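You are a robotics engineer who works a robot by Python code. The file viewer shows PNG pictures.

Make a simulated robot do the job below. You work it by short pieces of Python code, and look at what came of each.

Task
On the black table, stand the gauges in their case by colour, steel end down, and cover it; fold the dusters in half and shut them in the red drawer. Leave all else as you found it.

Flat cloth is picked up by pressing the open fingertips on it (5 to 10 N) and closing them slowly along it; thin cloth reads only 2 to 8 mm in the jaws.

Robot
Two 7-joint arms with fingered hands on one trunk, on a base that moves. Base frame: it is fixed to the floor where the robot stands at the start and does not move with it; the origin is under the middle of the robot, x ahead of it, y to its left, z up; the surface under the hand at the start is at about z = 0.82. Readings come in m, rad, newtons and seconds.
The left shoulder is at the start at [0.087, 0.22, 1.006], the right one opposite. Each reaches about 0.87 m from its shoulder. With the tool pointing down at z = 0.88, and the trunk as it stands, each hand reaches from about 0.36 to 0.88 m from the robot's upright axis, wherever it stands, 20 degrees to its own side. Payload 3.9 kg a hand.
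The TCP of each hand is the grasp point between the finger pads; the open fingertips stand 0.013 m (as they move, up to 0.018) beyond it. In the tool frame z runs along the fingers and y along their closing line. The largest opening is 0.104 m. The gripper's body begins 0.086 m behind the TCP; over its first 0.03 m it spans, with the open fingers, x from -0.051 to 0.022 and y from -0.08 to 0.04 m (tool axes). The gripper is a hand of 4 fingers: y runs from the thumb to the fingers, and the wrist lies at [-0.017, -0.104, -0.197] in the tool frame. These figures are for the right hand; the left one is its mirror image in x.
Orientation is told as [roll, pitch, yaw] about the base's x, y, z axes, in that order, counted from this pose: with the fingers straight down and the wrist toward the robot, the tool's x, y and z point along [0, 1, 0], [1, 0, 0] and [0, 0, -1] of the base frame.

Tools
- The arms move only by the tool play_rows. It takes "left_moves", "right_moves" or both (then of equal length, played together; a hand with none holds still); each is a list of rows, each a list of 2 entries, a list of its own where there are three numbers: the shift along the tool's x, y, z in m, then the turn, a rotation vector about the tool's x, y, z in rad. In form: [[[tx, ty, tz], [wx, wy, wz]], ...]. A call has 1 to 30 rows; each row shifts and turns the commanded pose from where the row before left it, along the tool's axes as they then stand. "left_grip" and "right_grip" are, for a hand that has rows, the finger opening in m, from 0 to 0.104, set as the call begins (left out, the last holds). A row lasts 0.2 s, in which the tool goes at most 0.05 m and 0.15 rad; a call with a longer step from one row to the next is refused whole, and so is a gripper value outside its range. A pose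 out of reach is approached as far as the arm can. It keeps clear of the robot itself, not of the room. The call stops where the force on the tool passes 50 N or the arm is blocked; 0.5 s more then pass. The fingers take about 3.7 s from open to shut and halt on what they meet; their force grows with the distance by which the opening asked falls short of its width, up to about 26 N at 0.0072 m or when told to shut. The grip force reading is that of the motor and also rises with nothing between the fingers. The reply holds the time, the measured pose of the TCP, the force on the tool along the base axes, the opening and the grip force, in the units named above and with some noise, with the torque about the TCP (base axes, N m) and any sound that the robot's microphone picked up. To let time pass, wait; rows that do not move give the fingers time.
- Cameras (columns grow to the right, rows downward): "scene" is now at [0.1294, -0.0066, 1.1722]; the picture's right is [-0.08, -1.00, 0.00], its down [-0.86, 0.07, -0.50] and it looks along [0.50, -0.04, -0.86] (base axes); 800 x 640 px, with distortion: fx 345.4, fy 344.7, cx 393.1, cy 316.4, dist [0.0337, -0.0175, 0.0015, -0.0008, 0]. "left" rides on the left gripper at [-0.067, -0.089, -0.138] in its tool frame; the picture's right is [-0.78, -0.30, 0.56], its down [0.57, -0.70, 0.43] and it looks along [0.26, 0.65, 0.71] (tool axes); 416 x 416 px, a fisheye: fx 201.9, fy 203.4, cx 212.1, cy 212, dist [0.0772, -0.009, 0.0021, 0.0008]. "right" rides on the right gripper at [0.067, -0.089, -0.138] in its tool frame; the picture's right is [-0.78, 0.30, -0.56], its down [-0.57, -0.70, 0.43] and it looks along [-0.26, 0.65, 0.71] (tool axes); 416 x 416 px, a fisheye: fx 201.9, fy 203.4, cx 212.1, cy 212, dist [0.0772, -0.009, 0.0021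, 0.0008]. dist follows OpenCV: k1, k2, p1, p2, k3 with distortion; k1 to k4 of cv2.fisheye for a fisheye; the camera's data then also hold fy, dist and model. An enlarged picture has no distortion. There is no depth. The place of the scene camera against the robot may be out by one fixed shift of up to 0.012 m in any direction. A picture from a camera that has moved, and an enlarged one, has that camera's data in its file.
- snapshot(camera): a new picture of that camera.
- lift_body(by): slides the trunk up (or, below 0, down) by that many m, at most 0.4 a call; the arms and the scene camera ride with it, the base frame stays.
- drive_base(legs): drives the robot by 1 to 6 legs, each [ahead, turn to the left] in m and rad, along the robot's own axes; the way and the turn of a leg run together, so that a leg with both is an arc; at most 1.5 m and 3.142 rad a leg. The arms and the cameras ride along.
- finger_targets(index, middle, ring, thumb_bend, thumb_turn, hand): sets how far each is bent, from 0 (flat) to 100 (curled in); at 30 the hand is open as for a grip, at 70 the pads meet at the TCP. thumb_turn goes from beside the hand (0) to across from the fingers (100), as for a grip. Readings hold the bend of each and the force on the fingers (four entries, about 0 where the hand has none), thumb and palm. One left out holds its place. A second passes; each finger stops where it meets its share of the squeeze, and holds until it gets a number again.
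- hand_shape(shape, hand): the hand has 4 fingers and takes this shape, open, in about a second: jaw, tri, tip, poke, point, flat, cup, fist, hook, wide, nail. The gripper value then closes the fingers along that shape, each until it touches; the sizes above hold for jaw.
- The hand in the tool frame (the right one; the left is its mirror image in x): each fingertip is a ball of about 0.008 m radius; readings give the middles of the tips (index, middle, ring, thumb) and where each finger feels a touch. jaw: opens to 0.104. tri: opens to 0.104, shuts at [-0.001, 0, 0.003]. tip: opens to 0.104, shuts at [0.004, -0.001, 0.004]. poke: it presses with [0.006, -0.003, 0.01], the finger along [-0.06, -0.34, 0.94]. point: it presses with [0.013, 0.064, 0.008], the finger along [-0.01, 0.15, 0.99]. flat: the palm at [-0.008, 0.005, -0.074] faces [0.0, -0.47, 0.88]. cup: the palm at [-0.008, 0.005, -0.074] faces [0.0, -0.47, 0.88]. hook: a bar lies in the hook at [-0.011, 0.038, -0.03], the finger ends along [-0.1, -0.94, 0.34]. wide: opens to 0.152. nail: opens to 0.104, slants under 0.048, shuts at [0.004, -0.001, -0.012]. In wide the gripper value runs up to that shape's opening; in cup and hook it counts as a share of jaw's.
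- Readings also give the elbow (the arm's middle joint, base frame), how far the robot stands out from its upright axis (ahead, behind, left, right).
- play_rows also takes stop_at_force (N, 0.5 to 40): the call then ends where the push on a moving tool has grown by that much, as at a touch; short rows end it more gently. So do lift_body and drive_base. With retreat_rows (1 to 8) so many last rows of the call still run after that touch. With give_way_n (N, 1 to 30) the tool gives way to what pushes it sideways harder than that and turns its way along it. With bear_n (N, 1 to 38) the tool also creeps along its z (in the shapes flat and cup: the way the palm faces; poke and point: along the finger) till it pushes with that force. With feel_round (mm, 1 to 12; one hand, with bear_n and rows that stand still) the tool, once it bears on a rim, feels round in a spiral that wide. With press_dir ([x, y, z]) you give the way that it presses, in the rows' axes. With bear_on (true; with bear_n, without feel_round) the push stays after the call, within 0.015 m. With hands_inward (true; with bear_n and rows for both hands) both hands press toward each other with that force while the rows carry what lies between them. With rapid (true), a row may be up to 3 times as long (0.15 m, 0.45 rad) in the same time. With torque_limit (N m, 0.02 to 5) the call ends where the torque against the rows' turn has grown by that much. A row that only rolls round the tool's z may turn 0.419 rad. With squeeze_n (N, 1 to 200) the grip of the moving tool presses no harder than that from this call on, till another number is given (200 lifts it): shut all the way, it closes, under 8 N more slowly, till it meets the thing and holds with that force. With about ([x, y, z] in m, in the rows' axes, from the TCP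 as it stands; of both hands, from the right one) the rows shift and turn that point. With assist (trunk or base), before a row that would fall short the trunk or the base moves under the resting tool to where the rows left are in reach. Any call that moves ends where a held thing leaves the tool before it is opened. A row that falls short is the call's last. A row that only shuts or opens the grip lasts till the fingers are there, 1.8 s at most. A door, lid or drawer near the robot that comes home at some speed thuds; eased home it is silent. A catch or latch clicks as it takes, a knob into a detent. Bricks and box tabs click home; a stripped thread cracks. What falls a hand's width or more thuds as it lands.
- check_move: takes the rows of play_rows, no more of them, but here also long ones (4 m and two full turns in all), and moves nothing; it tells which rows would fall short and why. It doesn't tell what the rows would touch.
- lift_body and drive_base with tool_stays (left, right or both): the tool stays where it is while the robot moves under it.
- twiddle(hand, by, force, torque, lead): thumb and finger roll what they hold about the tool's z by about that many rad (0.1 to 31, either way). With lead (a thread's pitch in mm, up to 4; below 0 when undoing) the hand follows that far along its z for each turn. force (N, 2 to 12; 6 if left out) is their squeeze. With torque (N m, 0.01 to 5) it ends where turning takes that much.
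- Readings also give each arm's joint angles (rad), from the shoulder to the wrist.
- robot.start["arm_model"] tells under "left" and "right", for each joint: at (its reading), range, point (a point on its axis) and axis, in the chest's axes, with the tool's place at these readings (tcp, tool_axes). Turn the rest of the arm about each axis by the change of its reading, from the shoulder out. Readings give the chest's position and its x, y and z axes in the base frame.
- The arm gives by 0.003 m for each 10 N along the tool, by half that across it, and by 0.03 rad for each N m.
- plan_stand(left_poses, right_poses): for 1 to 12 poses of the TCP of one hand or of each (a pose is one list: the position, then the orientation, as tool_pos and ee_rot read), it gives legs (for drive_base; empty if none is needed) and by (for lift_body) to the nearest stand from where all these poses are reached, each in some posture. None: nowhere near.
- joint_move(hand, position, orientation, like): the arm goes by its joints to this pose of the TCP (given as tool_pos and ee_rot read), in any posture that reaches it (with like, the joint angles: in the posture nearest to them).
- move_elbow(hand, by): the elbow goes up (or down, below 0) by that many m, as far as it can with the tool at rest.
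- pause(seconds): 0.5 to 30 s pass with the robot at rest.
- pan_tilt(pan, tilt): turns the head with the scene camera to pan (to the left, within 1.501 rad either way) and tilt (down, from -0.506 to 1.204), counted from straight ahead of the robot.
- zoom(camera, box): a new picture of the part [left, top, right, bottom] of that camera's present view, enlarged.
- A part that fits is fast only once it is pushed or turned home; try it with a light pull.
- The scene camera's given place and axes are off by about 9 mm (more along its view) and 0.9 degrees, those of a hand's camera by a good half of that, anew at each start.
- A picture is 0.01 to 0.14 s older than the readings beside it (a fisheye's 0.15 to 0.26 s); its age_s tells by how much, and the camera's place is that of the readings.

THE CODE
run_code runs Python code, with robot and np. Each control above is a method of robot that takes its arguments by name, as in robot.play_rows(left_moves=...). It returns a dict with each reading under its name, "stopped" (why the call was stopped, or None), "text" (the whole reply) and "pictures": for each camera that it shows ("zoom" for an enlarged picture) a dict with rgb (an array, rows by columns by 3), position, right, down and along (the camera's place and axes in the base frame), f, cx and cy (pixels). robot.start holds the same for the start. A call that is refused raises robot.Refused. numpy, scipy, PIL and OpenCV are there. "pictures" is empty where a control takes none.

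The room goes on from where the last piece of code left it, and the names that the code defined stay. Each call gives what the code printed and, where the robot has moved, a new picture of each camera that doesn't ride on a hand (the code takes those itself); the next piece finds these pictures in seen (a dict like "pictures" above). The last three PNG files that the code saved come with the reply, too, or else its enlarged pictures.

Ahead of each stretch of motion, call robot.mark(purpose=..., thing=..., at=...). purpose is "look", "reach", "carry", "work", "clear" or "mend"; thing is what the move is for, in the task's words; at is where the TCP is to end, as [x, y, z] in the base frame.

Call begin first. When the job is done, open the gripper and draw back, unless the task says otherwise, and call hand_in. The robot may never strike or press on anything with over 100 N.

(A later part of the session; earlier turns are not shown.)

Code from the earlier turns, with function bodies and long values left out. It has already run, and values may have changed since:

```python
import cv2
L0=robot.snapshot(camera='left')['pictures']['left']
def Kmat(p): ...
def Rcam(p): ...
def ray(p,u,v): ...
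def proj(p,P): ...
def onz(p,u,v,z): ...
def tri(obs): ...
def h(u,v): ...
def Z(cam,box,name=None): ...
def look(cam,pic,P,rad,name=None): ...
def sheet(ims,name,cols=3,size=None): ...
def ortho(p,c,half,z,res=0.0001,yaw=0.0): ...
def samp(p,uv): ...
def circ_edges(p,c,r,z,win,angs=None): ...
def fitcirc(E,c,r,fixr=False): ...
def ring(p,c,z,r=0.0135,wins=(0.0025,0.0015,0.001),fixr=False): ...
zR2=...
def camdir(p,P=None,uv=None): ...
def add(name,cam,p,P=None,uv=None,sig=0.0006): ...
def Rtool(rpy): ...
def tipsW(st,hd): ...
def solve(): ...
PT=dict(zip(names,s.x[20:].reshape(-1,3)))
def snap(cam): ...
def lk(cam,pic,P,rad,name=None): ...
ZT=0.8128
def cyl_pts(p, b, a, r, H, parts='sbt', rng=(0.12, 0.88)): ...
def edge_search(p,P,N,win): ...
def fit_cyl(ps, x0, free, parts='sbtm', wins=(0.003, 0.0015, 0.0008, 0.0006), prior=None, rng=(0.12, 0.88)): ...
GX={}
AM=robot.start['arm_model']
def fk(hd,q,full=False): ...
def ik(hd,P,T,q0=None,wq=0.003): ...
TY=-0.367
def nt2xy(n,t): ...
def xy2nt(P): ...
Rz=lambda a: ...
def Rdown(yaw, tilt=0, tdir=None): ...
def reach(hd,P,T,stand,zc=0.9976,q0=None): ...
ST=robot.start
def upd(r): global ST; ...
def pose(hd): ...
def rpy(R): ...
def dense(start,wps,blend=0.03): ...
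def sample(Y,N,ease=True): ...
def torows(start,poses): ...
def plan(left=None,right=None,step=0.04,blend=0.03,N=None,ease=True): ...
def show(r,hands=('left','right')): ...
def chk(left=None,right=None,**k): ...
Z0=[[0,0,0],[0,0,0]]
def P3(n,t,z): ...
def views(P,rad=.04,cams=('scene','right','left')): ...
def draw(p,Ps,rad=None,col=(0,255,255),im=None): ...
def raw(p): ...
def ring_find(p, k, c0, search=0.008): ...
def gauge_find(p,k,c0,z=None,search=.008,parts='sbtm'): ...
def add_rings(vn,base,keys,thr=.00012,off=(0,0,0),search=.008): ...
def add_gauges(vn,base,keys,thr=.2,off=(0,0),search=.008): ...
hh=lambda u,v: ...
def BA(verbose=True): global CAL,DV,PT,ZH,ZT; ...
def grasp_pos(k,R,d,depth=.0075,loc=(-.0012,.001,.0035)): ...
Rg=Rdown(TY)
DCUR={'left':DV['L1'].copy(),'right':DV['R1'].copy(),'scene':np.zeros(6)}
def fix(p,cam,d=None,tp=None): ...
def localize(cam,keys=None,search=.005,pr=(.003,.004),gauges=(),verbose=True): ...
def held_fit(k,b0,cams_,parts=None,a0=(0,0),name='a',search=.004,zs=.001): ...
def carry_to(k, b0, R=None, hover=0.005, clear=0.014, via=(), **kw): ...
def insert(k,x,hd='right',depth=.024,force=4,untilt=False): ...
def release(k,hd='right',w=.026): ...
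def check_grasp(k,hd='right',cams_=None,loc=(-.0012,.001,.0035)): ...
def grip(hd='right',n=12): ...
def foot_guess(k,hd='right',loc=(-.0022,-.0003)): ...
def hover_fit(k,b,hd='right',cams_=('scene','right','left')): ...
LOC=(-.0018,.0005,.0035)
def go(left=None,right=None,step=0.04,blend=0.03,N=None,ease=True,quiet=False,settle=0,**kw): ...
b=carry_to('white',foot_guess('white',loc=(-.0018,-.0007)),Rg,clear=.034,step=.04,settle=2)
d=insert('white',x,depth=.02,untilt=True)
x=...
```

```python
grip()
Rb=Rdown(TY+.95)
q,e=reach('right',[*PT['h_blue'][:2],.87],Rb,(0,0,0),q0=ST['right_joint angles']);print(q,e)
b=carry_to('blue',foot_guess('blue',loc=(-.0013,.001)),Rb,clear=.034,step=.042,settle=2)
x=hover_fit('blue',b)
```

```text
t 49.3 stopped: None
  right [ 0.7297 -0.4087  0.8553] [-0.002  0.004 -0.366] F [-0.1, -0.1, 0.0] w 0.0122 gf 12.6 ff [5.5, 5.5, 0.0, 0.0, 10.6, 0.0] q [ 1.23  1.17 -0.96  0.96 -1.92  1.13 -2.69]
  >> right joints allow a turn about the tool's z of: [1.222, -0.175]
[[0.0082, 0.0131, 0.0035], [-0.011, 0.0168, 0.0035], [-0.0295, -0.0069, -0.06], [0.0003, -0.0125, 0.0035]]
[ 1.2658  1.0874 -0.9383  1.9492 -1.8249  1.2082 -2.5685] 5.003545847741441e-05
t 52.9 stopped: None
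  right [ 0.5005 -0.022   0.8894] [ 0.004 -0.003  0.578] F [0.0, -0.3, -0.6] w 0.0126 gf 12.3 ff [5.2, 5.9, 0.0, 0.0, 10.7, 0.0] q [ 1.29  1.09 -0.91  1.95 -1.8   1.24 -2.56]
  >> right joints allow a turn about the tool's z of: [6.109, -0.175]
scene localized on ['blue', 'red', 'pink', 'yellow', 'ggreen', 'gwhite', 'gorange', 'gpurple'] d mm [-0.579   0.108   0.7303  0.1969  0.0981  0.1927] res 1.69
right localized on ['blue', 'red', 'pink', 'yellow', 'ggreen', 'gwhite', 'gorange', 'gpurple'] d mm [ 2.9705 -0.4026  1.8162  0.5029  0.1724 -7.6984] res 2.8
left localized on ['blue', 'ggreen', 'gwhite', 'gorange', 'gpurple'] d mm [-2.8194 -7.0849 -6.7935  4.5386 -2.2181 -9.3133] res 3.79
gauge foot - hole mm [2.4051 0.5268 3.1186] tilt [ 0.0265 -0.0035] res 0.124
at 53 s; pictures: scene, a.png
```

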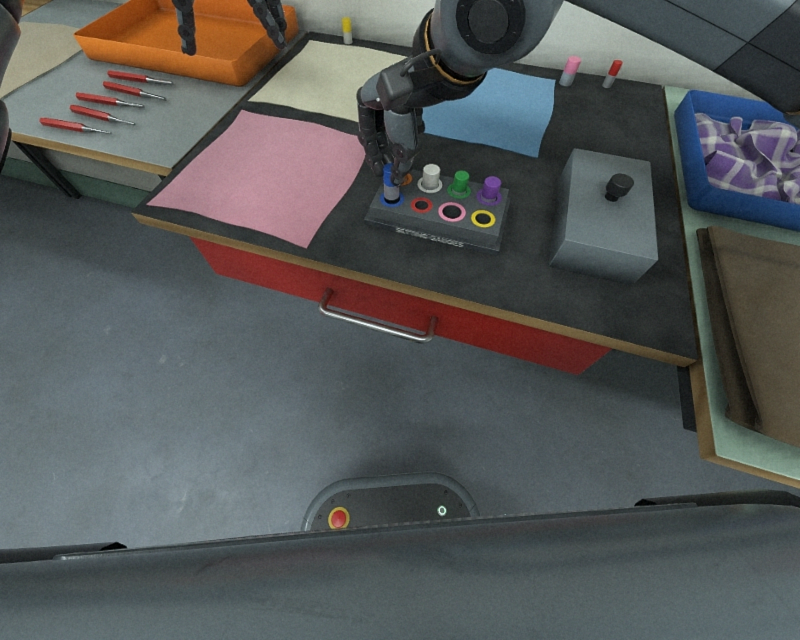

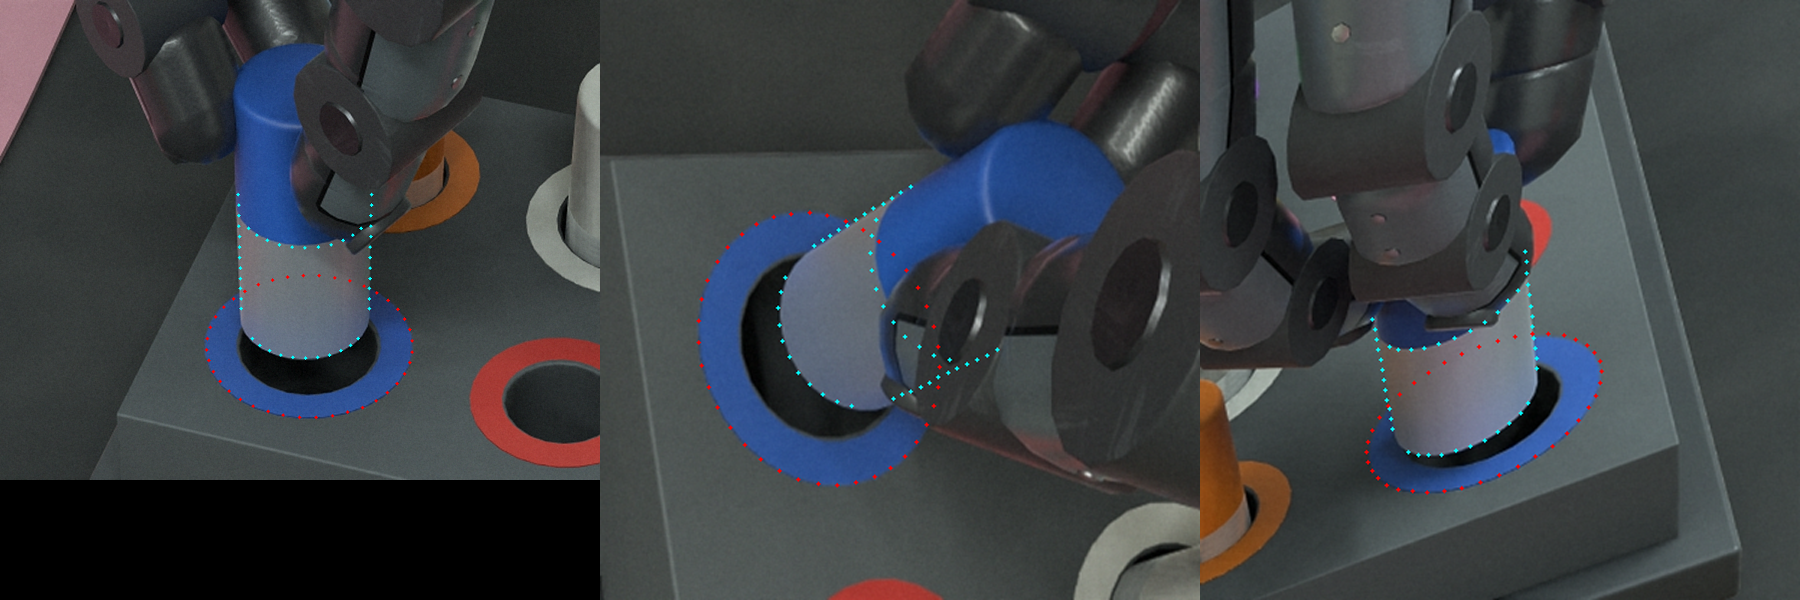

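```python
DCUR['left']=np.array([-1.42,-.49,-2.97,.78,-2.55,-4.88])*1e-3;DCUR['scene']=np.array([.08,.17,.18,-.53,.21,.39])*1e-3;DCUR['right']=np.array([1.8,-.25,1.,-1.4,.26,-5.7])*1e-3
def hover_fit(k,b,hd='right',cams_=('scene','right','left')):
    d0=DCUR[hd].copy()
    for c in cams_: localize(c,pr=(.001,.001) if c=='scene' else (.003,.004))
    return held_fit(k,b+DCUR[hd][:3]-d0[:3],list(cams_))
x=hover_fit('blue',x[:3])
```

```text
scene localized on ['blue', 'red', 'pink', 'yellow'] d mm [ 0.0368  0.0829  0.2033 -0.6123  0.2362  0.4311] res 0.06
right localized on ['blue', 'red', 'pink', 'yellow'] d mm [ 2.8961 -0.3089  1.6164 -1.006   0.0267 -4.5315] res 0.06
left localized on ['blue'] d mm [-1.4012 -0.5648 -2.892   0.7392 -2.5248 -4.8459] res 0.0
gauge foot - hole mm [2.3945 0.602  3.0701] tilt [ 0.021  -0.0156] res 0.089
at 53 s; pictures: a.png
```

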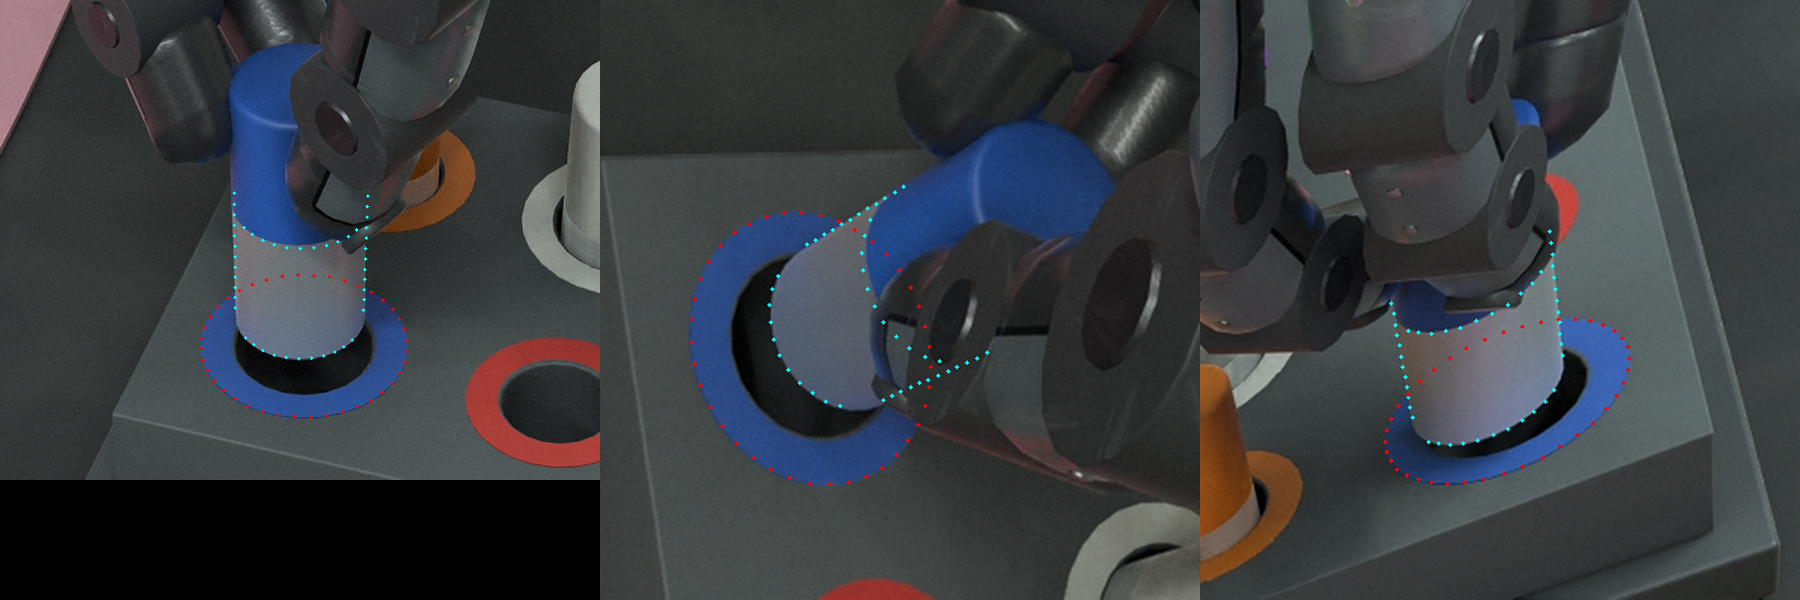

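```python
d=insert('blue',x,depth=.02)
if d>.0145: release('blue',w=.026)
Sf=snap('scene');Lf=snap('left')
a=fix(Z('scene',[540,30,700,130]),'scene');b2=fix(Z('scene',[280,0,420,90]),'scene')
c=lk('left',Lf,[*nt2xy(.95,-.12),.83],.09)
sheet([a,b2,c],'a',2,800)
```

```text
t 55.2 stopped: stopped in row 7 (right hand): the force on the tool changed by as much as was asked; the commanded pose now lies on the row's line, as far along as the tool got
  right [ 0.4983 -0.0224  0.869 ] [ 0.002 -0.005  0.578] F [0.0, -0.5, 1.3] w 0.0119 gf 11.7 ff [5.1, 6.5, 0.1, 0.0, 10.9, 0.0] q [ 1.26  1.09 -0.93  1.97 -1.84  1.21 -2.54]
  >> right joints allow a turn about the tool's z of: [6.109, -0.175] | stopped in row 7 (right hand): the force on the tool changed by as much as was asked; the commanded pose now lies on the row's line, as far along as the tool got
depth in hole mm 17.3 lateral miss [0.2785 0.1395]
released 0.0256 [0.1, -0.2, 0.2] [0.1, 0.0, 0.0, 0.1, 0.1, 0.1]
at 57 s; pictures: scene, a.png
```

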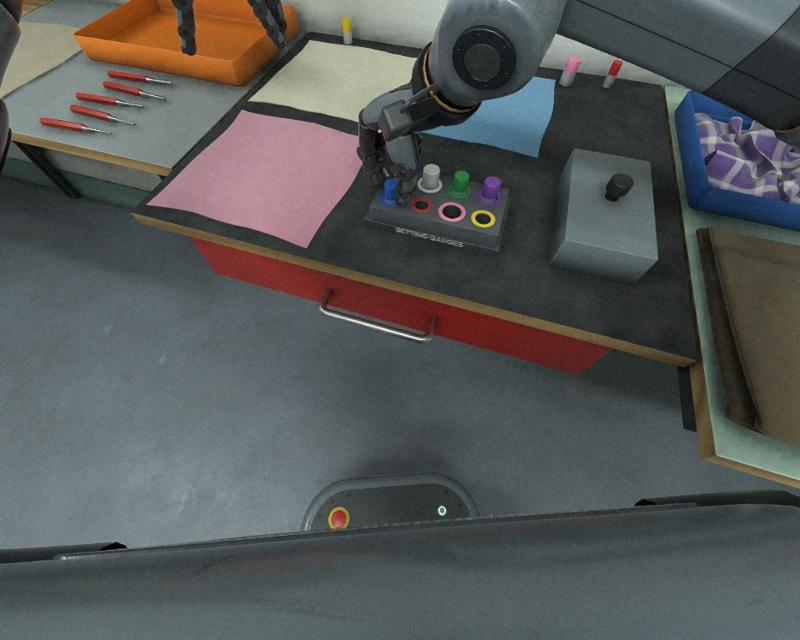

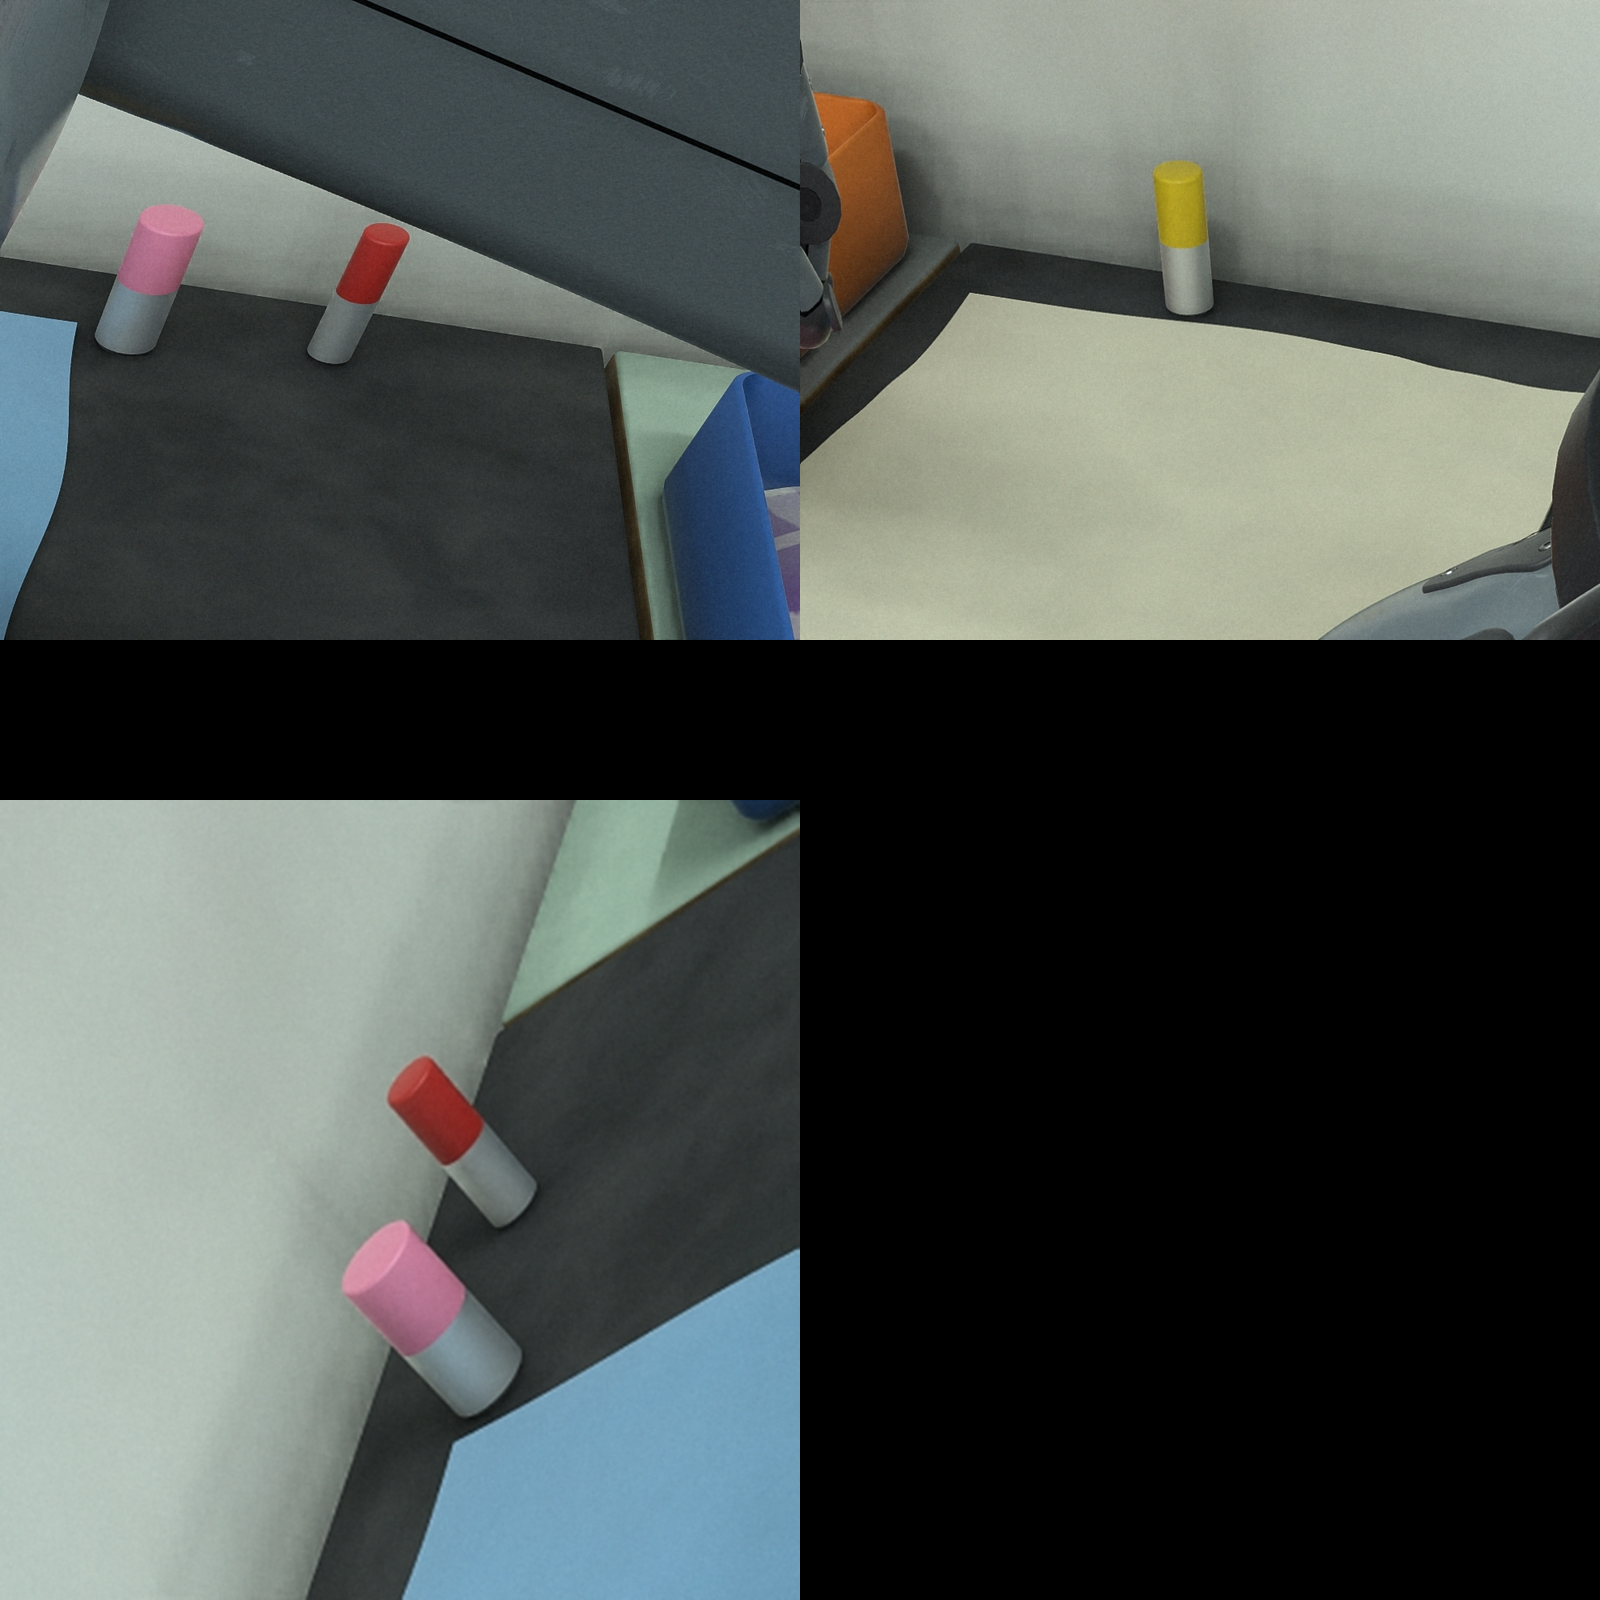

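```python
for nm,p,uv in (('backR',a,(601,348)),('back',a,(5,258)),('backL',b2,(172,243)),('back',b2,(795,337)),('blueFR',a,(77,322)),('creamFL',b2,(170,293))): print(nm,xy2nt(onz(p,*uv,ZT)))
for uv in ((1393,718),(264,427),(1432,910)): print('front',xy2nt(onz(Sf,*h(*uv),ZT)))
pr=fix(zR2[3],'right',DV['R0'],np.array(robot.start['right_tool_pos']));pl=fix(L0,'left',DV['L0'],np.array(robot.start['left_tool_pos']))
def wallview(p,n,t0=.30,t1=.53,z0=.80,z1=.92,res=.0006):
    T,Zz=np.meshgrid(np.arange(t1,t0,-res),np.arange(z1,z0,-res));P=np.c_[n*np.cos(TY)-T.ravel()*np.sin(TY),n*np.sin(TY)+T.ravel()*np.cos(TY),Zz.ravel()]
    uv=proj(p,P).astype(np.float32);im=cv2.remap(p['rgb'],uv[:,0].reshape(T.shape),uv[:,1].reshape(T.shape),cv2.INTER_LINEAR)
    g=cv2.GaussianBlur(im.astype(np.float32),(0,0),1.5);m=np.median(g[:80][g[:80].sum(2)>0]);return np.clip((g/m-.55)*450,0,255).astype(np.uint8)
sheet([wallview(p,n) for n in(.965,.975,.985,1.0) for p in(b2,pr,pl)],'a',3,500)
```

```text
backR [ 0.9625 -0.2262]
back [ 0.9636 -0.0012]
backL [0.9678 0.5035]
back [0.9665 0.2519]
blueFR [ 0.9213 -0.0328]
creamFL [0.9288 0.4867]
front [ 0.3689 -0.2215]
front [0.371  0.5046]
front [ 0.2684 -0.2271]
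at 57 s; pictures: a.png
```

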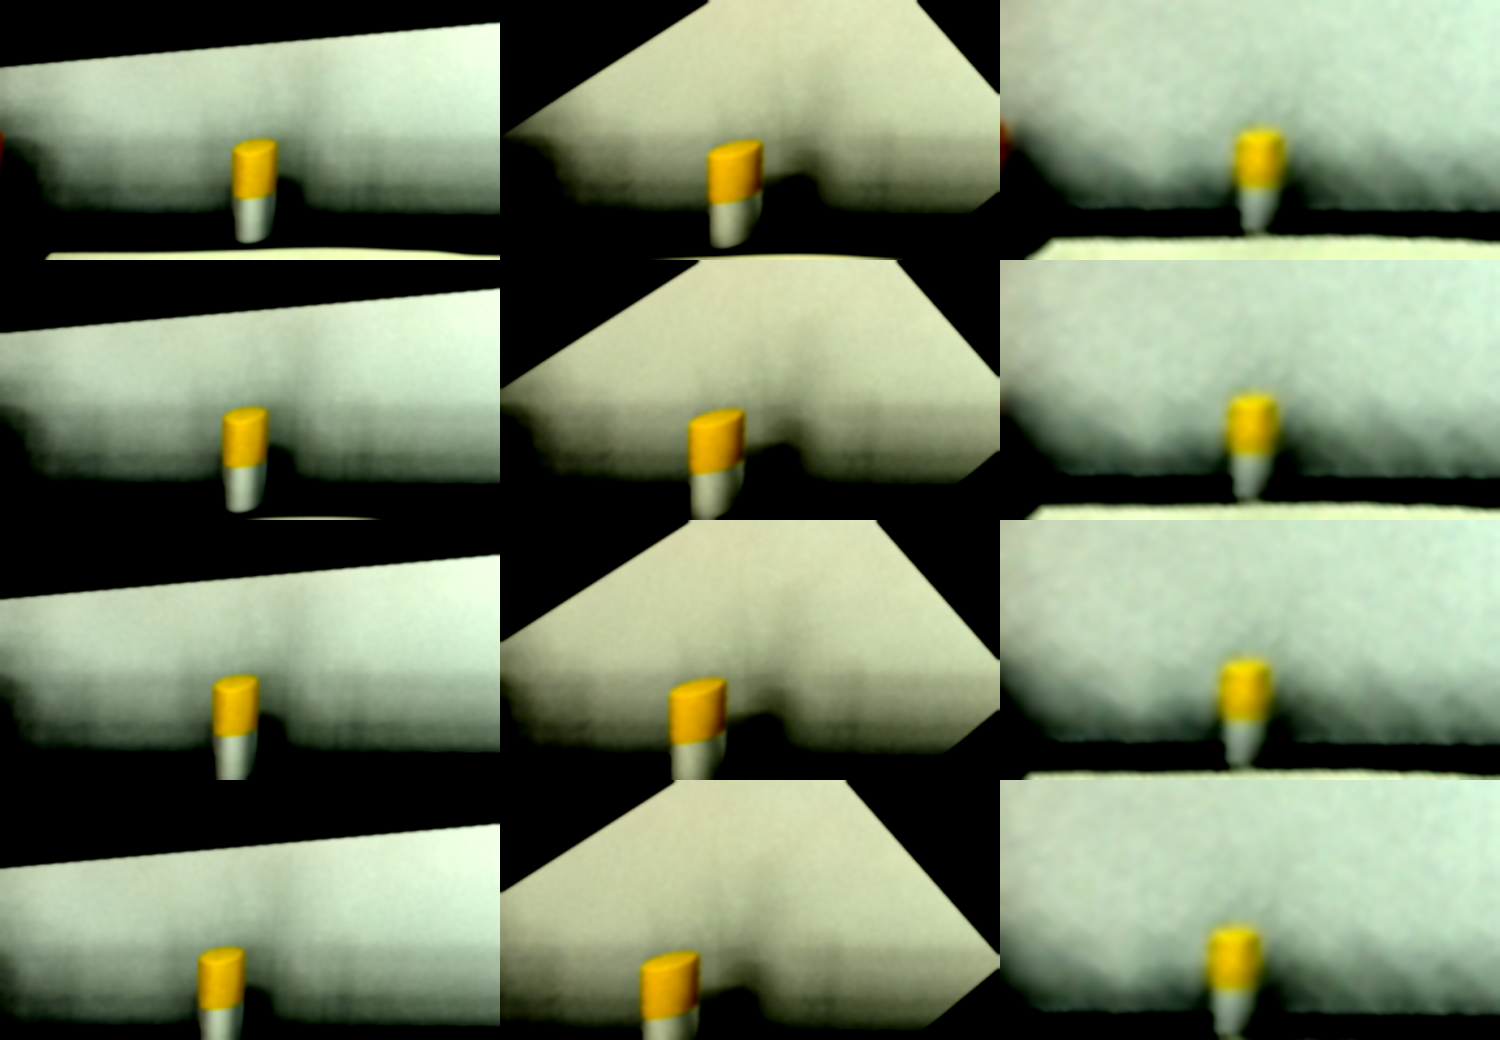

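```python
def Rlean(hd,psi,tau):
    s=1 if hd=='right' else -1
    return Rdown(TY+s*psi,tau,TY+s*psi-s*np.pi/2)
D=np.radians
qR=np.array(ST['right_joint angles']);qL=np.array(ST['left_joint angles']);print(qR,qL)
def margin(hd,q):
    rg=np.array(AM[hd]['range']);return np.minimum(q-rg[:,0],rg[:,1]-q).min()
qL0=np.array(AM['left']['at'])
for n0,t0,dz in((.10,.10,0),(.13,.12,0),(.16,.14,0),(.16,.14,.1),(.13,.12,.1)):
    st_=(*nt2xy(n0,t0),TY);print('stand',n0,t0,dz)
    for nm,hd,P,T,q0 in(('red 30/30','right',[*GX['red'][:2],.854],Rlean('right',D(30),D(30)),qR),('red 50/25','right',[*GX['red'][:2],.854],Rlean('right',D(50),D(25)),qR),
        ('yel 75/30','left',[*GX['yellow'][:2],.854],Rlean('left',D(75),D(30)),qL),('yel 65/40','left',[*GX['yellow'][:2],.854],Rlean('left',D(65),D(40)),qL),
        ('hred','right',[*PT['h_red'][:2],.868],Rlean('right',D(30),D(25)),qR),('hpink','right',[*PT['h_pink'][:2],.868],Rlean('right',D(50),D(25)),qR),('hyel','left',[*PT['h_yellow'][:2],.868],Rlean('left',D(65),D(30)),qL0)):
        q,e=reach(hd,P,T,st_,.9976+dz,q0);pts=fk(hd,q,True)[2];print('  ',nm,round(e,4),q.round(2),'wrist',pts[5].round(2),'elbow',pts[3].round(2))
def PO(P,R): return [*map(float,P),*map(float,rpy(R))]
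try:
    r=robot.plan_stand(right_poses=[PO([*GX['red'][:2],.854],Rlean('right',D(50),D(25))),PO([*PT['h_red'][:2],.868],Rlean('right',D(30),D(25))),PO([*PT['h_pink'][:2],.868],Rlean('right',D(50),D(25)))],
      left_poses=[PO([*GX['yellow'][:2],.854],Rlean('left',D(75),D(30))),PO([*PT['h_yellow'][:2],.868],Rlean('left',D(65),D(30)))]);print(r['text'])
except Exception as e: print(e)
```

```text
[ 1.26   1.089 -0.934  1.972 -1.84   1.213 -2.543] [ 1.497  0.658 -0.635  0.737  1.665 -1.658 -0.939]
stand 0.1 0.1 0
   red 30/30 0.0373 [ 1.85  0.78 -2.1   0.93 -1.59  0.54 -2.97] wrist [ 0.66 -0.19  0.01] elbow [ 0.35 -0.3   0.11]
   red 50/25 0.0786 [ 1.97  0.83 -2.36  1.12 -1.58  0.16 -2.97] wrist [ 0.63 -0.22 -0.02] elbow [ 0.34 -0.31  0.14]
   yel 75/30 0.0165 [ 1.44  0.61 -0.69  0.36  1.59 -1.09 -1.6 ] wrist [0.71 0.37 0.03] elbow [0.37 0.29 0.02]
   yel 65/40 0.0001 [ 1.2   0.75 -0.69  0.87  1.33 -0.88 -1.19] wrist [0.7  0.35 0.02] elbow [ 0.35  0.35 -0.03]
   hred 0.0001 [ 1.61  0.73 -1.12  2.23 -2.08  1.79 -2.07] wrist [0.25 0.02 0.06] elbow [ 0.36 -0.3   0.07]
   hpink 0.0 [ 1.43  1.07 -0.98  2.43 -2.03  1.47 -2.48] wrist [ 0.26 -0.06  0.06] elbow [ 0.31 -0.4   0.06]
   hyel 0.0005 [ 0.84  0.34 -1.02  2.48  0.34 -1.91  0.3 ] wrist [ 0.26 -0.01  0.05] elbow [ 0.31  0.26 -0.17]
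stand 0.13 0.12 0
   red 30/30 0.0295 [ 1.9   0.88 -2.14  1.07 -1.59  0.53 -2.97] wrist [ 0.64 -0.21  0.01] elbow [ 0.34 -0.33  0.13]
   red 50/25 0.0722 [ 2.04  0.89 -2.44  1.24 -1.58  0.13 -2.97] wrist [ 0.6  -0.24 -0.01] elbow [ 0.32 -0.33  0.16]
   yel 75/30 0.0 [ 1.29  0.71 -0.64  0.71  1.52 -1.14 -1.4 ] wrist [0.71 0.36 0.04] elbow [ 0.36  0.33 -0.01]
   yel 65/40 0.0001 [ 1.06  0.82 -0.63  1.17  1.2  -0.91 -1.  ] wrist [0.67 0.33 0.02] elbow [ 0.33  0.38 -0.05]
   hred 0.0001 [ 1.61  0.76 -1.1   2.34 -2.03  1.84 -2.  ] wrist [0.22 0.   0.06] elbow [ 0.36 -0.31  0.08]
   hpink 0.0126 [ 1.29  1.04 -0.82  2.48 -2.    1.61 -2.51] wrist [ 0.24 -0.07  0.06] elbow [ 0.32 -0.4   0.03]
   hyel 0.0004 [ 0.91  0.27 -1.11  2.48  0.32 -1.97  0.41] wrist [ 0.23 -0.03  0.05] elbow [ 0.32  0.24 -0.16]
stand 0.16 0.14 0
   red 30/30 0.0233 [ 1.96  0.98 -2.19  1.21 -1.59  0.52 -2.97] wrist [ 0.61 -0.23  0.02] elbow [ 0.32 -0.35  0.15]
   red 50/25 0.067 [ 2.13  0.95 -2.54  1.35 -1.58  0.08 -2.97] wrist [ 0.58 -0.26 -0.01] elbow [ 0.3  -0.34  0.18]
   yel 75/30 0.0001 [ 1.12  0.82 -0.6   1.09  1.45 -1.13 -1.18] wrist [0.68 0.34 0.04] elbow [ 0.33  0.37 -0.04]
   yel 65/40 0.0001 [ 0.95  0.86 -0.58  1.39  1.09 -0.95 -0.86] wrist [0.64 0.31 0.02] elbow [ 0.31  0.39 -0.07]
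   hred 0.0001 [ 1.62  0.79 -1.07  2.45 -1.98  1.88 -1.92] wrist [ 0.19 -0.02  0.06] elbow [ 0.36 -0.32  0.08]
   hpink 0.0342 [ 1.23  0.96 -0.72  2.48 -1.94  1.76 -2.53] wrist [ 0.23 -0.07  0.08] elbow [ 0.32 -0.39  0.  ]
   hyel 0.0021 [ 1.08  0.26 -1.2   2.48  0.42 -1.98  0.62] wrist [ 0.2  -0.05  0.05] elbow [ 0.35  0.22 -0.12]
stand 0.16 0.14 0.1
   red 30/30 0.0104 [ 1.77  0.89 -2.17  1.1  -1.62  0.41 -2.97] wrist [ 0.62 -0.24 -0.07] elbow [ 0.34 -0.34  0.1 ]
   red 50/25 0.0165 [ 1.92  0.73 -2.54  1.08 -2.83 -0.3  -1.6 ] wrist [ 0.64 -0.32 -0.07] elbow [ 0.35 -0.3   0.12]
   yel 75/30 0.0001 [ 1.    0.76 -0.63  1.05  1.44 -0.98 -1.28] wrist [ 0.68  0.34 -0.06] elbow [ 0.32  0.36 -0.08]
   yel 65/40 0.0001 [ 0.82  0.78 -0.61  1.32  1.02 -0.79 -0.91] wrist [ 0.64  0.31 -0.08] elbow [ 0.29  0.38 -0.12]
   hred 0.0001 [ 1.35  0.69 -1.27  2.48 -2.38  1.9  -1.91] wrist [ 0.19 -0.02 -0.04] elbow [ 0.36 -0.31 -0.01]
   hpink 0.0304 [ 2.88  0.31 -2.15  2.48 -2.08  0.55 -1.2 ] wrist [ 0.22 -0.06 -0.04] elbow [ 0.17 -0.11  0.3 ]
   hyel 0.0001 [ 1.26  0.46 -1.61  2.46  0.32 -1.65  0.95] wrist [ 0.2  -0.05 -0.05] elbow [ 0.37  0.26 -0.07]
stand 0.13 0.12 0.1
   red 30/30 0.0179 [ 1.72  0.78 -2.14  0.96 -1.6   0.42 -2.97] wrist [ 0.64 -0.22 -0.08] elbow [ 0.36 -0.32  0.08]
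   red 50/25 0.0584 [ 1.85  0.79 -2.44  1.12 -1.58  0.02 -2.97] wrist [ 0.61 -0.25 -0.1 ] elbow [ 0.35 -0.32  0.11]
   yel 75/30 0.0001 [ 1.19  0.63 -0.65  0.61  1.55 -1.01 -1.53] wrist [ 0.71  0.36 -0.06] elbow [ 0.36  0.32 -0.04]
   yel 65/40 0.0001 [ 0.94  0.75 -0.67  1.1   1.17 -0.75 -1.06] wrist [ 0.67  0.33 -0.08] elbow [ 0.32  0.37 -0.09]
   hred 0.0001 [ 1.37  0.67 -1.27  2.37 -2.38  1.83 -1.97] wrist [ 0.22  0.   -0.04] elbow [ 0.37 -0.31 -0.  ]
   hpink 0.0094 [ 2.64  0.53 -2.15  2.48 -2.21  0.72 -1.37] wrist [ 0.24 -0.07 -0.04] elbow [ 0.23 -0.18  0.28]
   hyel 0.0001 [ 1.2   0.58 -1.56  2.48  0.3  -1.57  0.85] wrist [ 0.23 -0.03 -0.05] elbow [ 0.36  0.3  -0.07]
legs: [[0.0, 0.197], [0.3824, 0.0], [0.0, -0.721]]
by: 0.3
at 57 s; pictures: scene
```

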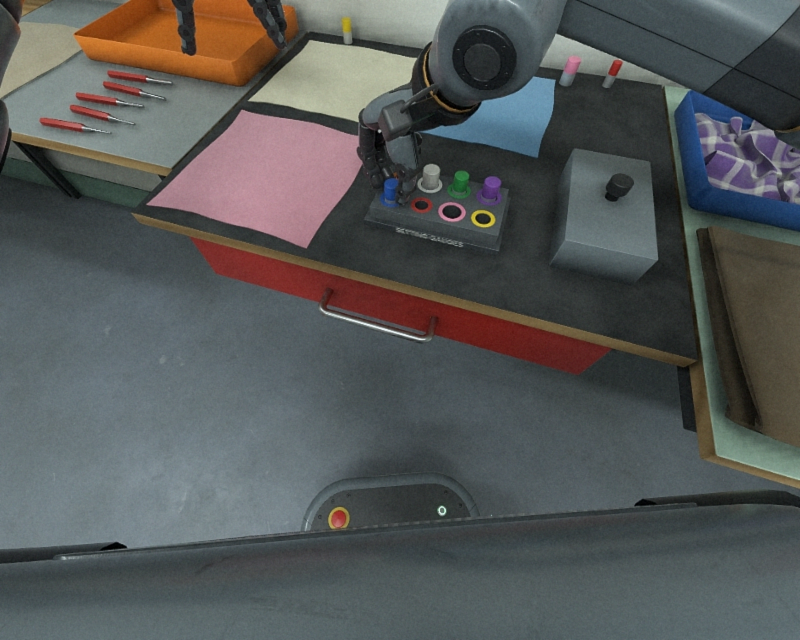

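```python
def Rl(hd,psi,tau):
    # psi: yaw toward the robot's middle; tau>0: hand leans to its index side, tau<0 to its little-finger side
    s=1 if hd=='right' else -1
    return Rdown(TY+s*D(psi),D(tau),TY+s*D(psi)-s*np.pi/2)
KN=P3(.545,-.11,.905);CC=P3(.4992,.0965,.92)
for n0,t0,dz in((.11,.10,0),(.13,.12,0),(.13,.12,.08),(.14,.16,.05),(.12,.18,.05)):
    st_=(*nt2xy(n0,t0),TY);print('stand',n0,t0,dz)
    for nm,hd,P,T,q0 in(('pink','right',[*GX['pink'][:2],.854],Rl('right',-55,-12),qR),('red','right',[*GX['red'][:2],.854],Rl('right',-55,-12),qR),('red2','right',[*GX['red'][:2],.854],Rl('right',-45,-20),qR),
        ('yel 75/30','left',[*GX['yellow'][:2],.854],Rl('left',75,30),qL),('yel 70/35','left',[*GX['yellow'][:2],.854],Rl('left',70,35),qL),
        ('hred','right',[*PT['h_red'][:2],.868],Rl('right',50,-12),qR),('hpink','right',[*PT['h_pink'][:2],.868],Rl('right',50,-12),qR),('hyel','left',[*PT['h_yellow'][:2],.868],Rl('left',50,30),qL0),
        ('cov0','right',KN,Rl('right',-45,0),qR),('cov1','right',CC,Rl('right',45,0),qR),
        ('pinkcloth','right',P3(.51,.27,.83),Rl('right',15,0),qR),('cream','right',P3(.80,.27,.83),Rl('right',0,0),qR),('bluecl','left',P3(.80,.2,.83),Rl('left',0,0),qL0)):
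        q,e=reach(hd,P,T,st_,.9976+dz,q0);pts=fk(hd,q,True)[2];print('  ',nm,round(e,4),q.round(2),'wrist',pts[5].round(2),'elbow',pts[3].round(2))
```

```text
stand 0.11 0.1 0
   pink 0.0003 [ 1.56  0.47 -1.08  0.52 -2.3   1.36 -1.74] wrist [ 0.69 -0.1   0.05] elbow [ 0.38 -0.24  0.04]
   red 0.0003 [ 1.53  0.56 -1.07  0.47 -2.27  1.28 -1.87] wrist [ 0.71 -0.17  0.05] elbow [ 0.38 -0.26  0.04]
   red2 0.0001 [ 1.4   0.75 -0.99  0.77 -2.2   1.14 -1.9 ] wrist [ 0.68 -0.21  0.04] elbow [ 0.36 -0.33  0.02]
   yel 75/30 0.0097 [ 1.44  0.61 -0.68  0.37  1.59 -1.12 -1.6 ] wrist [0.71 0.38 0.03] elbow [0.37 0.29 0.02]
   yel 70/35 0.0 [ 1.28  0.71 -0.66  0.71  1.47 -1.02 -1.37] wrist [0.71 0.37 0.03] elbow [ 0.36  0.33 -0.01]
   hred 0.0 [ 1.12  1.13 -0.84  2.22 -1.62  1.1  -2.62] wrist [ 0.35 -0.1   0.06] elbow [ 0.29 -0.43 -0.  ]
   hpink 0.0001 [ 1.    1.3  -0.76  2.27 -1.51  1.05 -2.76] wrist [ 0.34 -0.14  0.06] elbow [ 0.25 -0.46  0.01]
   hyel 0.0002 [ 1.23  0.48 -1.2   2.48  0.58 -1.95  0.88] wrist [ 0.24 -0.04  0.05] elbow [ 0.37  0.27 -0.06]
   cov0 0.0001 [ 1.33  1.46 -0.88  2.25 -1.84  1.91 -1.38] wrist [ 0.35 -0.15  0.1 ] elbow [ 0.23 -0.47  0.08]
   cov1 0.0 [ 1.32  1.15 -0.81  2.21 -1.65  1.29 -2.54] wrist [ 0.33 -0.09  0.12] elbow [ 0.3  -0.42  0.04]
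   pinkcloth 0.0001 [ 1.53  0.36 -1.13  1.81 -2.2   1.63 -1.73] wrist [0.3  0.13 0.03] elbow [ 0.38 -0.21  0.02]
   cream 0.0004 [ 1.67  0.02 -1.08  0.49 -2.19  1.21 -2.3 ] wrist [0.59 0.15 0.03] elbow [ 0.36 -0.11  0.03]
   bluecl 0.0 [ 1.14  0.78 -0.96  1.64  0.82 -1.37  1.02] wrist [0.59 0.12 0.03] elbow [ 0.34  0.36 -0.05]
stand 0.13 0.12 0
   pink 0.0001 [ 1.5   0.62 -1.07  0.77 -2.3   1.42 -1.68] wrist [ 0.68 -0.12  0.05] elbow [ 0.37 -0.28  0.03]
   red 0.0002 [ 1.46  0.71 -1.05  0.71 -2.27  1.34 -1.81] wrist [ 0.69 -0.19  0.05] elbow [ 0.37 -0.31  0.03]
   red2 0.0001 [ 1.34  0.86 -0.97  0.92 -2.19  1.16 -1.87] wrist [ 0.66 -0.23  0.04] elbow [ 0.34 -0.36  0.01]
   yel 75/30 0.0 [ 1.29  0.71 -0.64  0.71  1.52 -1.14 -1.4 ] wrist [0.71 0.36 0.04] elbow [ 0.36  0.33 -0.01]
   yel 70/35 0.0001 [ 1.15  0.79 -0.64  1.    1.39 -1.01 -1.18] wrist [0.69 0.35 0.03] elbow [ 0.34  0.36 -0.03]
   hred 0.0 [ 1.07  1.24 -0.8   2.31 -1.57  1.07 -2.63] wrist [ 0.33 -0.12  0.06] elbow [ 0.26 -0.45  0.01]
   hpink 0.0001 [ 0.93  1.43 -0.71  2.35 -1.43  1.   -2.8 ] wrist [ 0.32 -0.16  0.06] elbow [ 0.21 -0.48  0.02]
   hyel 0.0001 [ 1.45  0.48 -1.29  2.48  0.74 -1.88  1.08] wrist [ 0.22 -0.06  0.05] elbow [ 0.38  0.25 -0.  ]
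   cov0 0.0001 [ 1.31  1.6  -0.85  2.32 -1.79  1.85 -1.4 ] wrist [ 0.33 -0.17  0.1 ] elbow [ 0.19 -0.48  0.09]
   cov1 0.0 [ 1.27  1.25 -0.75  2.3  -1.59  1.28 -2.54] wrist [ 0.31 -0.11  0.12] elbow [ 0.27 -0.44  0.05]
   pinkcloth 0.0001 [ 1.51  0.41 -1.12  1.92 -2.19  1.67 -1.68] wrist [0.28 0.11 0.03] elbow [ 0.38 -0.22  0.02]
   cream 0.0002 [ 1.61  0.18 -1.11  0.79 -2.2   1.29 -2.19] wrist [0.57 0.13 0.03] elbow [ 0.37 -0.15  0.02]
   bluecl 0.0 [ 1.14  0.77 -0.97  1.71  0.79 -1.41  1.09] wrist [0.57 0.1  0.03] elbow [ 0.34  0.35 -0.05]
stand 0.13 0.12 0.08
   pink 0.0001 [ 1.38  0.58 -1.09  0.76 -2.36  1.32 -1.61] wrist [ 0.68 -0.12 -0.03] elbow [ 0.37 -0.28 -0.01]
   red 0.0002 [ 1.35  0.67 -1.07  0.7  -2.31  1.23 -1.74] wrist [ 0.69 -0.19 -0.03] elbow [ 0.37 -0.31 -0.01]
   red2 0.0001 [ 1.23  0.81 -0.99  0.91 -2.25  1.05 -1.82] wrist [ 0.66 -0.23 -0.04] elbow [ 0.34 -0.36 -0.02]
   yel 75/30 0.0001 [ 1.2   0.65 -0.65  0.66  1.53 -1.04 -1.49] wrist [ 0.71  0.36 -0.04] elbow [ 0.36  0.32 -0.04]
   yel 70/35 0.0001 [ 1.05  0.74 -0.66  0.96  1.38 -0.89 -1.25] wrist [ 0.69  0.35 -0.05] elbow [ 0.33  0.36 -0.07]
   hred 0.0 [ 0.97  1.23 -0.97  2.32 -1.78  0.92 -2.63] wrist [ 0.33 -0.12 -0.02] elbow [ 0.26 -0.46 -0.02]
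   hpink 0.0001 [ 0.89  1.42 -0.94  2.36 -1.64  0.83 -2.8 ] wrist [ 0.32 -0.16 -0.02] elbow [ 0.21 -0.48  0.01]
   hyel 0.0001 [ 1.3   0.45 -1.52  2.43  0.45 -1.82  1.09] wrist [ 0.22 -0.06 -0.03] elbow [ 0.37  0.26 -0.05]
   cov0 0.0001 [ 1.14  1.55 -0.93  2.39 -1.98  1.76 -1.29] wrist [ 0.33 -0.17  0.02] elbow [ 0.2  -0.48  0.06]
   cov1 0.0 [ 1.15  1.25 -0.89  2.37 -1.81  1.14 -2.49] wrist [ 0.31 -0.11  0.04] elbow [ 0.27 -0.45  0.02]
   pinkcloth 0.0001 [ 1.32  0.36 -1.21  1.92 -2.41  1.63 -1.68] wrist [ 0.28  0.11 -0.05] elbow [ 0.37 -0.23 -0.05]
   cream 0.0002 [ 1.49  0.13 -1.15  0.76 -2.29  1.19 -2.14] wrist [ 0.57  0.13 -0.05] elbow [ 0.37 -0.15 -0.02]
   bluecl 0.0 [ 1.03  0.74 -1.05  1.67  0.67 -1.29  1.13] wrist [ 0.57  0.1  -0.05] elbow [ 0.33  0.35 -0.08]
stand 0.14 0.16 0.05
   pink 0.0001 [ 1.37  0.72 -1.06  0.9  -2.32  1.37 -1.65] wrist [ 0.67 -0.16 -0.  ] elbow [ 0.36 -0.32  0.  ]
   red 0.0001 [ 1.34  0.8  -1.04  0.81 -2.27  1.26 -1.79] wrist [ 0.68 -0.23 -0.  ] elbow [ 0.35 -0.34  0.01]
   red2 0.0001 [ 1.22  0.93 -0.96  0.97 -2.19  1.07 -1.88] wrist [ 0.65 -0.27 -0.01] elbow [ 0.33 -0.38 -0.01]
   yel 75/30 0.0001 [ 1.14  0.71 -0.66  0.94  1.45 -1.04 -1.26] wrist [ 0.7   0.32 -0.01] elbow [ 0.35  0.34 -0.05]
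   yel 70/35 0.0001 [ 1.04  0.76 -0.66  1.14  1.28 -0.92 -1.07] wrist [ 0.68  0.31 -0.02] elbow [ 0.33  0.36 -0.07]
   hred 0.0001 [ 0.92  1.45 -0.86  2.4  -1.56  0.87 -2.78] wrist [ 0.32 -0.16  0.01] elbow [ 0.21 -0.48  0.02]
   hpink 0.0008 [ 0.4   1.42 -0.35  2.4  -1.53  1.02 -2.97] wrist [ 0.31 -0.2   0.01] elbow [ 0.16 -0.5  -0.03]
   hyel 0.0001 [ 1.42  0.32 -1.44  2.34  0.6  -1.86  1.13] wrist [ 0.21 -0.1  -0.  ] elbow [ 0.38  0.21 -0.03]
   cov0 0.0001 [ 1.19  1.81 -0.93  2.42 -1.85  1.62 -1.42] wrist [ 0.32 -0.21  0.05] elbow [ 0.13 -0.49  0.1 ]
   cov1 0.0001 [ 1.1   1.49 -0.77  2.43 -1.6   1.07 -2.63] wrist [ 0.3  -0.15  0.07] elbow [ 0.21 -0.48  0.05]
   pinkcloth 0.0001 [ 1.34  0.49 -1.16  2.08 -2.32  1.67 -1.67] wrist [ 0.27  0.07 -0.02] elbow [ 0.37 -0.26 -0.03]
   cream 0.0001 [ 1.47  0.32 -1.14  1.02 -2.26  1.27 -2.11] wrist [ 0.56  0.09 -0.02] elbow [ 0.38 -0.2  -0.01]
   bluecl 0.0 [ 1.1   0.68 -1.06  1.68  0.69 -1.38  1.18] wrist [ 0.56  0.06 -0.02] elbow [ 0.34  0.33 -0.07]
stand 0.12 0.18 0.05
   pink 0.0001 [ 1.39  0.68 -1.06  0.74 -2.3   1.29 -1.73] wrist [ 0.69 -0.18 -0.  ] elbow [ 0.37 -0.31  0.01]
   red 0.0002 [ 1.38  0.73 -1.05  0.6  -2.25  1.18 -1.9 ] wrist [ 0.7  -0.25 -0.  ] elbow [ 0.36 -0.32  0.01]
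   red2 0.0001 [ 1.25  0.87 -0.97  0.8  -2.15  1.01 -1.99] wrist [ 0.67 -0.29 -0.01] elbow [ 0.34 -0.37 -0.01]
   yel 75/30 0.0 [ 1.25  0.6  -0.69  0.72  1.47 -1.02 -1.33] wrist [ 0.72  0.3  -0.01] elbow [ 0.36  0.3  -0.03]
   yel 70/35 0.0001 [ 1.13  0.68 -0.71  0.99  1.3  -0.9  -1.1 ] wrist [ 0.7   0.29 -0.02] elbow [ 0.35  0.33 -0.06]
   hred 0.0001 [ 0.86  1.5  -0.83  2.35 -1.47  0.85 -2.92] wrist [ 0.34 -0.18  0.01] elbow [ 0.19 -0.49  0.02]
   hpink 0.0127 [ 0.37  1.35 -0.29  2.35 -1.56  1.11 -2.97] wrist [ 0.33 -0.21  0.01] elbow [ 0.16 -0.5  -0.05]
   hyel 0.0001 [ 1.43  0.29 -1.42  2.24  0.6  -1.81  1.09] wrist [ 0.23 -0.12 -0.  ] elbow [ 0.38  0.2  -0.03]
   cov0 0.0001 [ 1.17  1.83 -0.95  2.35 -1.87  1.56 -1.5 ] wrist [ 0.34 -0.23  0.05] elbow [ 0.13 -0.49  0.1 ]
   cov1 0.0001 [ 1.07  1.57 -0.78  2.38 -1.53  1.01 -2.76] wrist [ 0.32 -0.17  0.07] elbow [ 0.19 -0.49  0.06]
   pinkcloth 0.0001 [ 1.31  0.58 -1.14  2.1  -2.31  1.62 -1.73] wrist [ 0.29  0.05 -0.02] elbow [ 0.37 -0.29 -0.03]
   cream 0.0001 [ 1.46  0.34 -1.13  0.98 -2.24  1.23 -2.17] wrist [ 0.58  0.07 -0.02] elbow [ 0.38 -0.21 -0.01]
   bluecl 0.0001 [ 1.16  0.59 -1.08  1.55  0.7  -1.35  1.16] wrist [ 0.58  0.04 -0.02] elbow [ 0.35  0.31 -0.07]
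at 57 s; pictures: none, as the robot has not moved
```

```python
for nm,uv in (('bracket foot',(224,124)),('bracket top',(72,116)),):
    o,d=ray(pl,*h(*uv));nn=np.array([np.cos(TY),np.sin(TY),0]);P=o+d*(.977-o@nn)/(d@nn);print(nm,xy2nt(P),P[2])
stand=np.array([*nt2xy(.13,.13),TY]);print(stand)
for nm,hd,P,T,q0 in(('yel','left',[*GX['yellow'][:2],.854],Rl('left',-75,-22),qL0),('hyel','left',[*PT['h_yellow'][:2],.868],Rl('left',50,-22),qL0)):
    q,e=reach(hd,P,T,stand,.9976,q0);print(nm,e,q.round(2),fk(hd,q,True)[2][5])
p,R=pose('right')
robot.mark(purpose='clear',thing='blue gauge',at=[.56,-.15,.96])
W=dict(right=[([p[0],p[1],.92],R),([.56,-.15,.96],Rdown(-.3))],left=[([.47,.29,.95],Rdown(-1.05))])
chk(**W)
r=go(**W,right_grip=.038)
```

```text
bracket foot [0.977  0.5286] 0.9941697526025175
bracket top [0.977  0.6703] 1.1766806446401339
[ 0.168   0.0747 -0.367 ]
yel 0.00017683442210371877 [ 1.32  0.6  -1.02  0.89  0.63 -1.46  1.96] [0.7009 0.196  0.0323]
hyel 2.6088068277624367e-05 [ 0.94  0.74 -0.83  2.47  1.15 -1.29  0.99] [0.3489 0.0427 0.0464]
11 rows: every row is in reach
left fingertips at the last pose, as now bent (base frame): [[0.489, 0.233, 0.947], [0.509, 0.244, 0.946], [0.53, 0.256, 0.95], [0.44, 0.342, 0.949]]
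right fingertips at the last pose, as now bent (base frame): [[0.582, -0.148, 0.957], [0.576, -0.167, 0.957], [0.544, -0.177, 1.016], [0.539, -0.144, 0.957]]
t 59.3 stopped: None
  left [0.4699 0.2894 0.9502] [ 0.     0.003 -1.047] F [0.2, 0.1, -0.5] w 0.1037 gf 0.0 ff [0.0, 0.0, 0.0, 0.1, 0.0, 0.1] q [ 0.3   1.61  0.18  2.07  2.1  -1.35 -0.39]
  right [ 0.5602 -0.1505  0.9609] [-0.003 -0.004 -0.296] F [0.0, -0.3, 0.3] w 0.036 gf 0.1 ff [0.0, 0.0, 0.0, 0.0, 0.0, 0.1] q [ 1.47  1.21 -0.93  1.81 -1.92  1.66 -2.  ]
  >> left joints allow a turn about the tool's z of: [2.618, -3.142] | right joints allow a turn about the tool's z of: [2.269, -0.873]
at 59 s; pictures: scene
```

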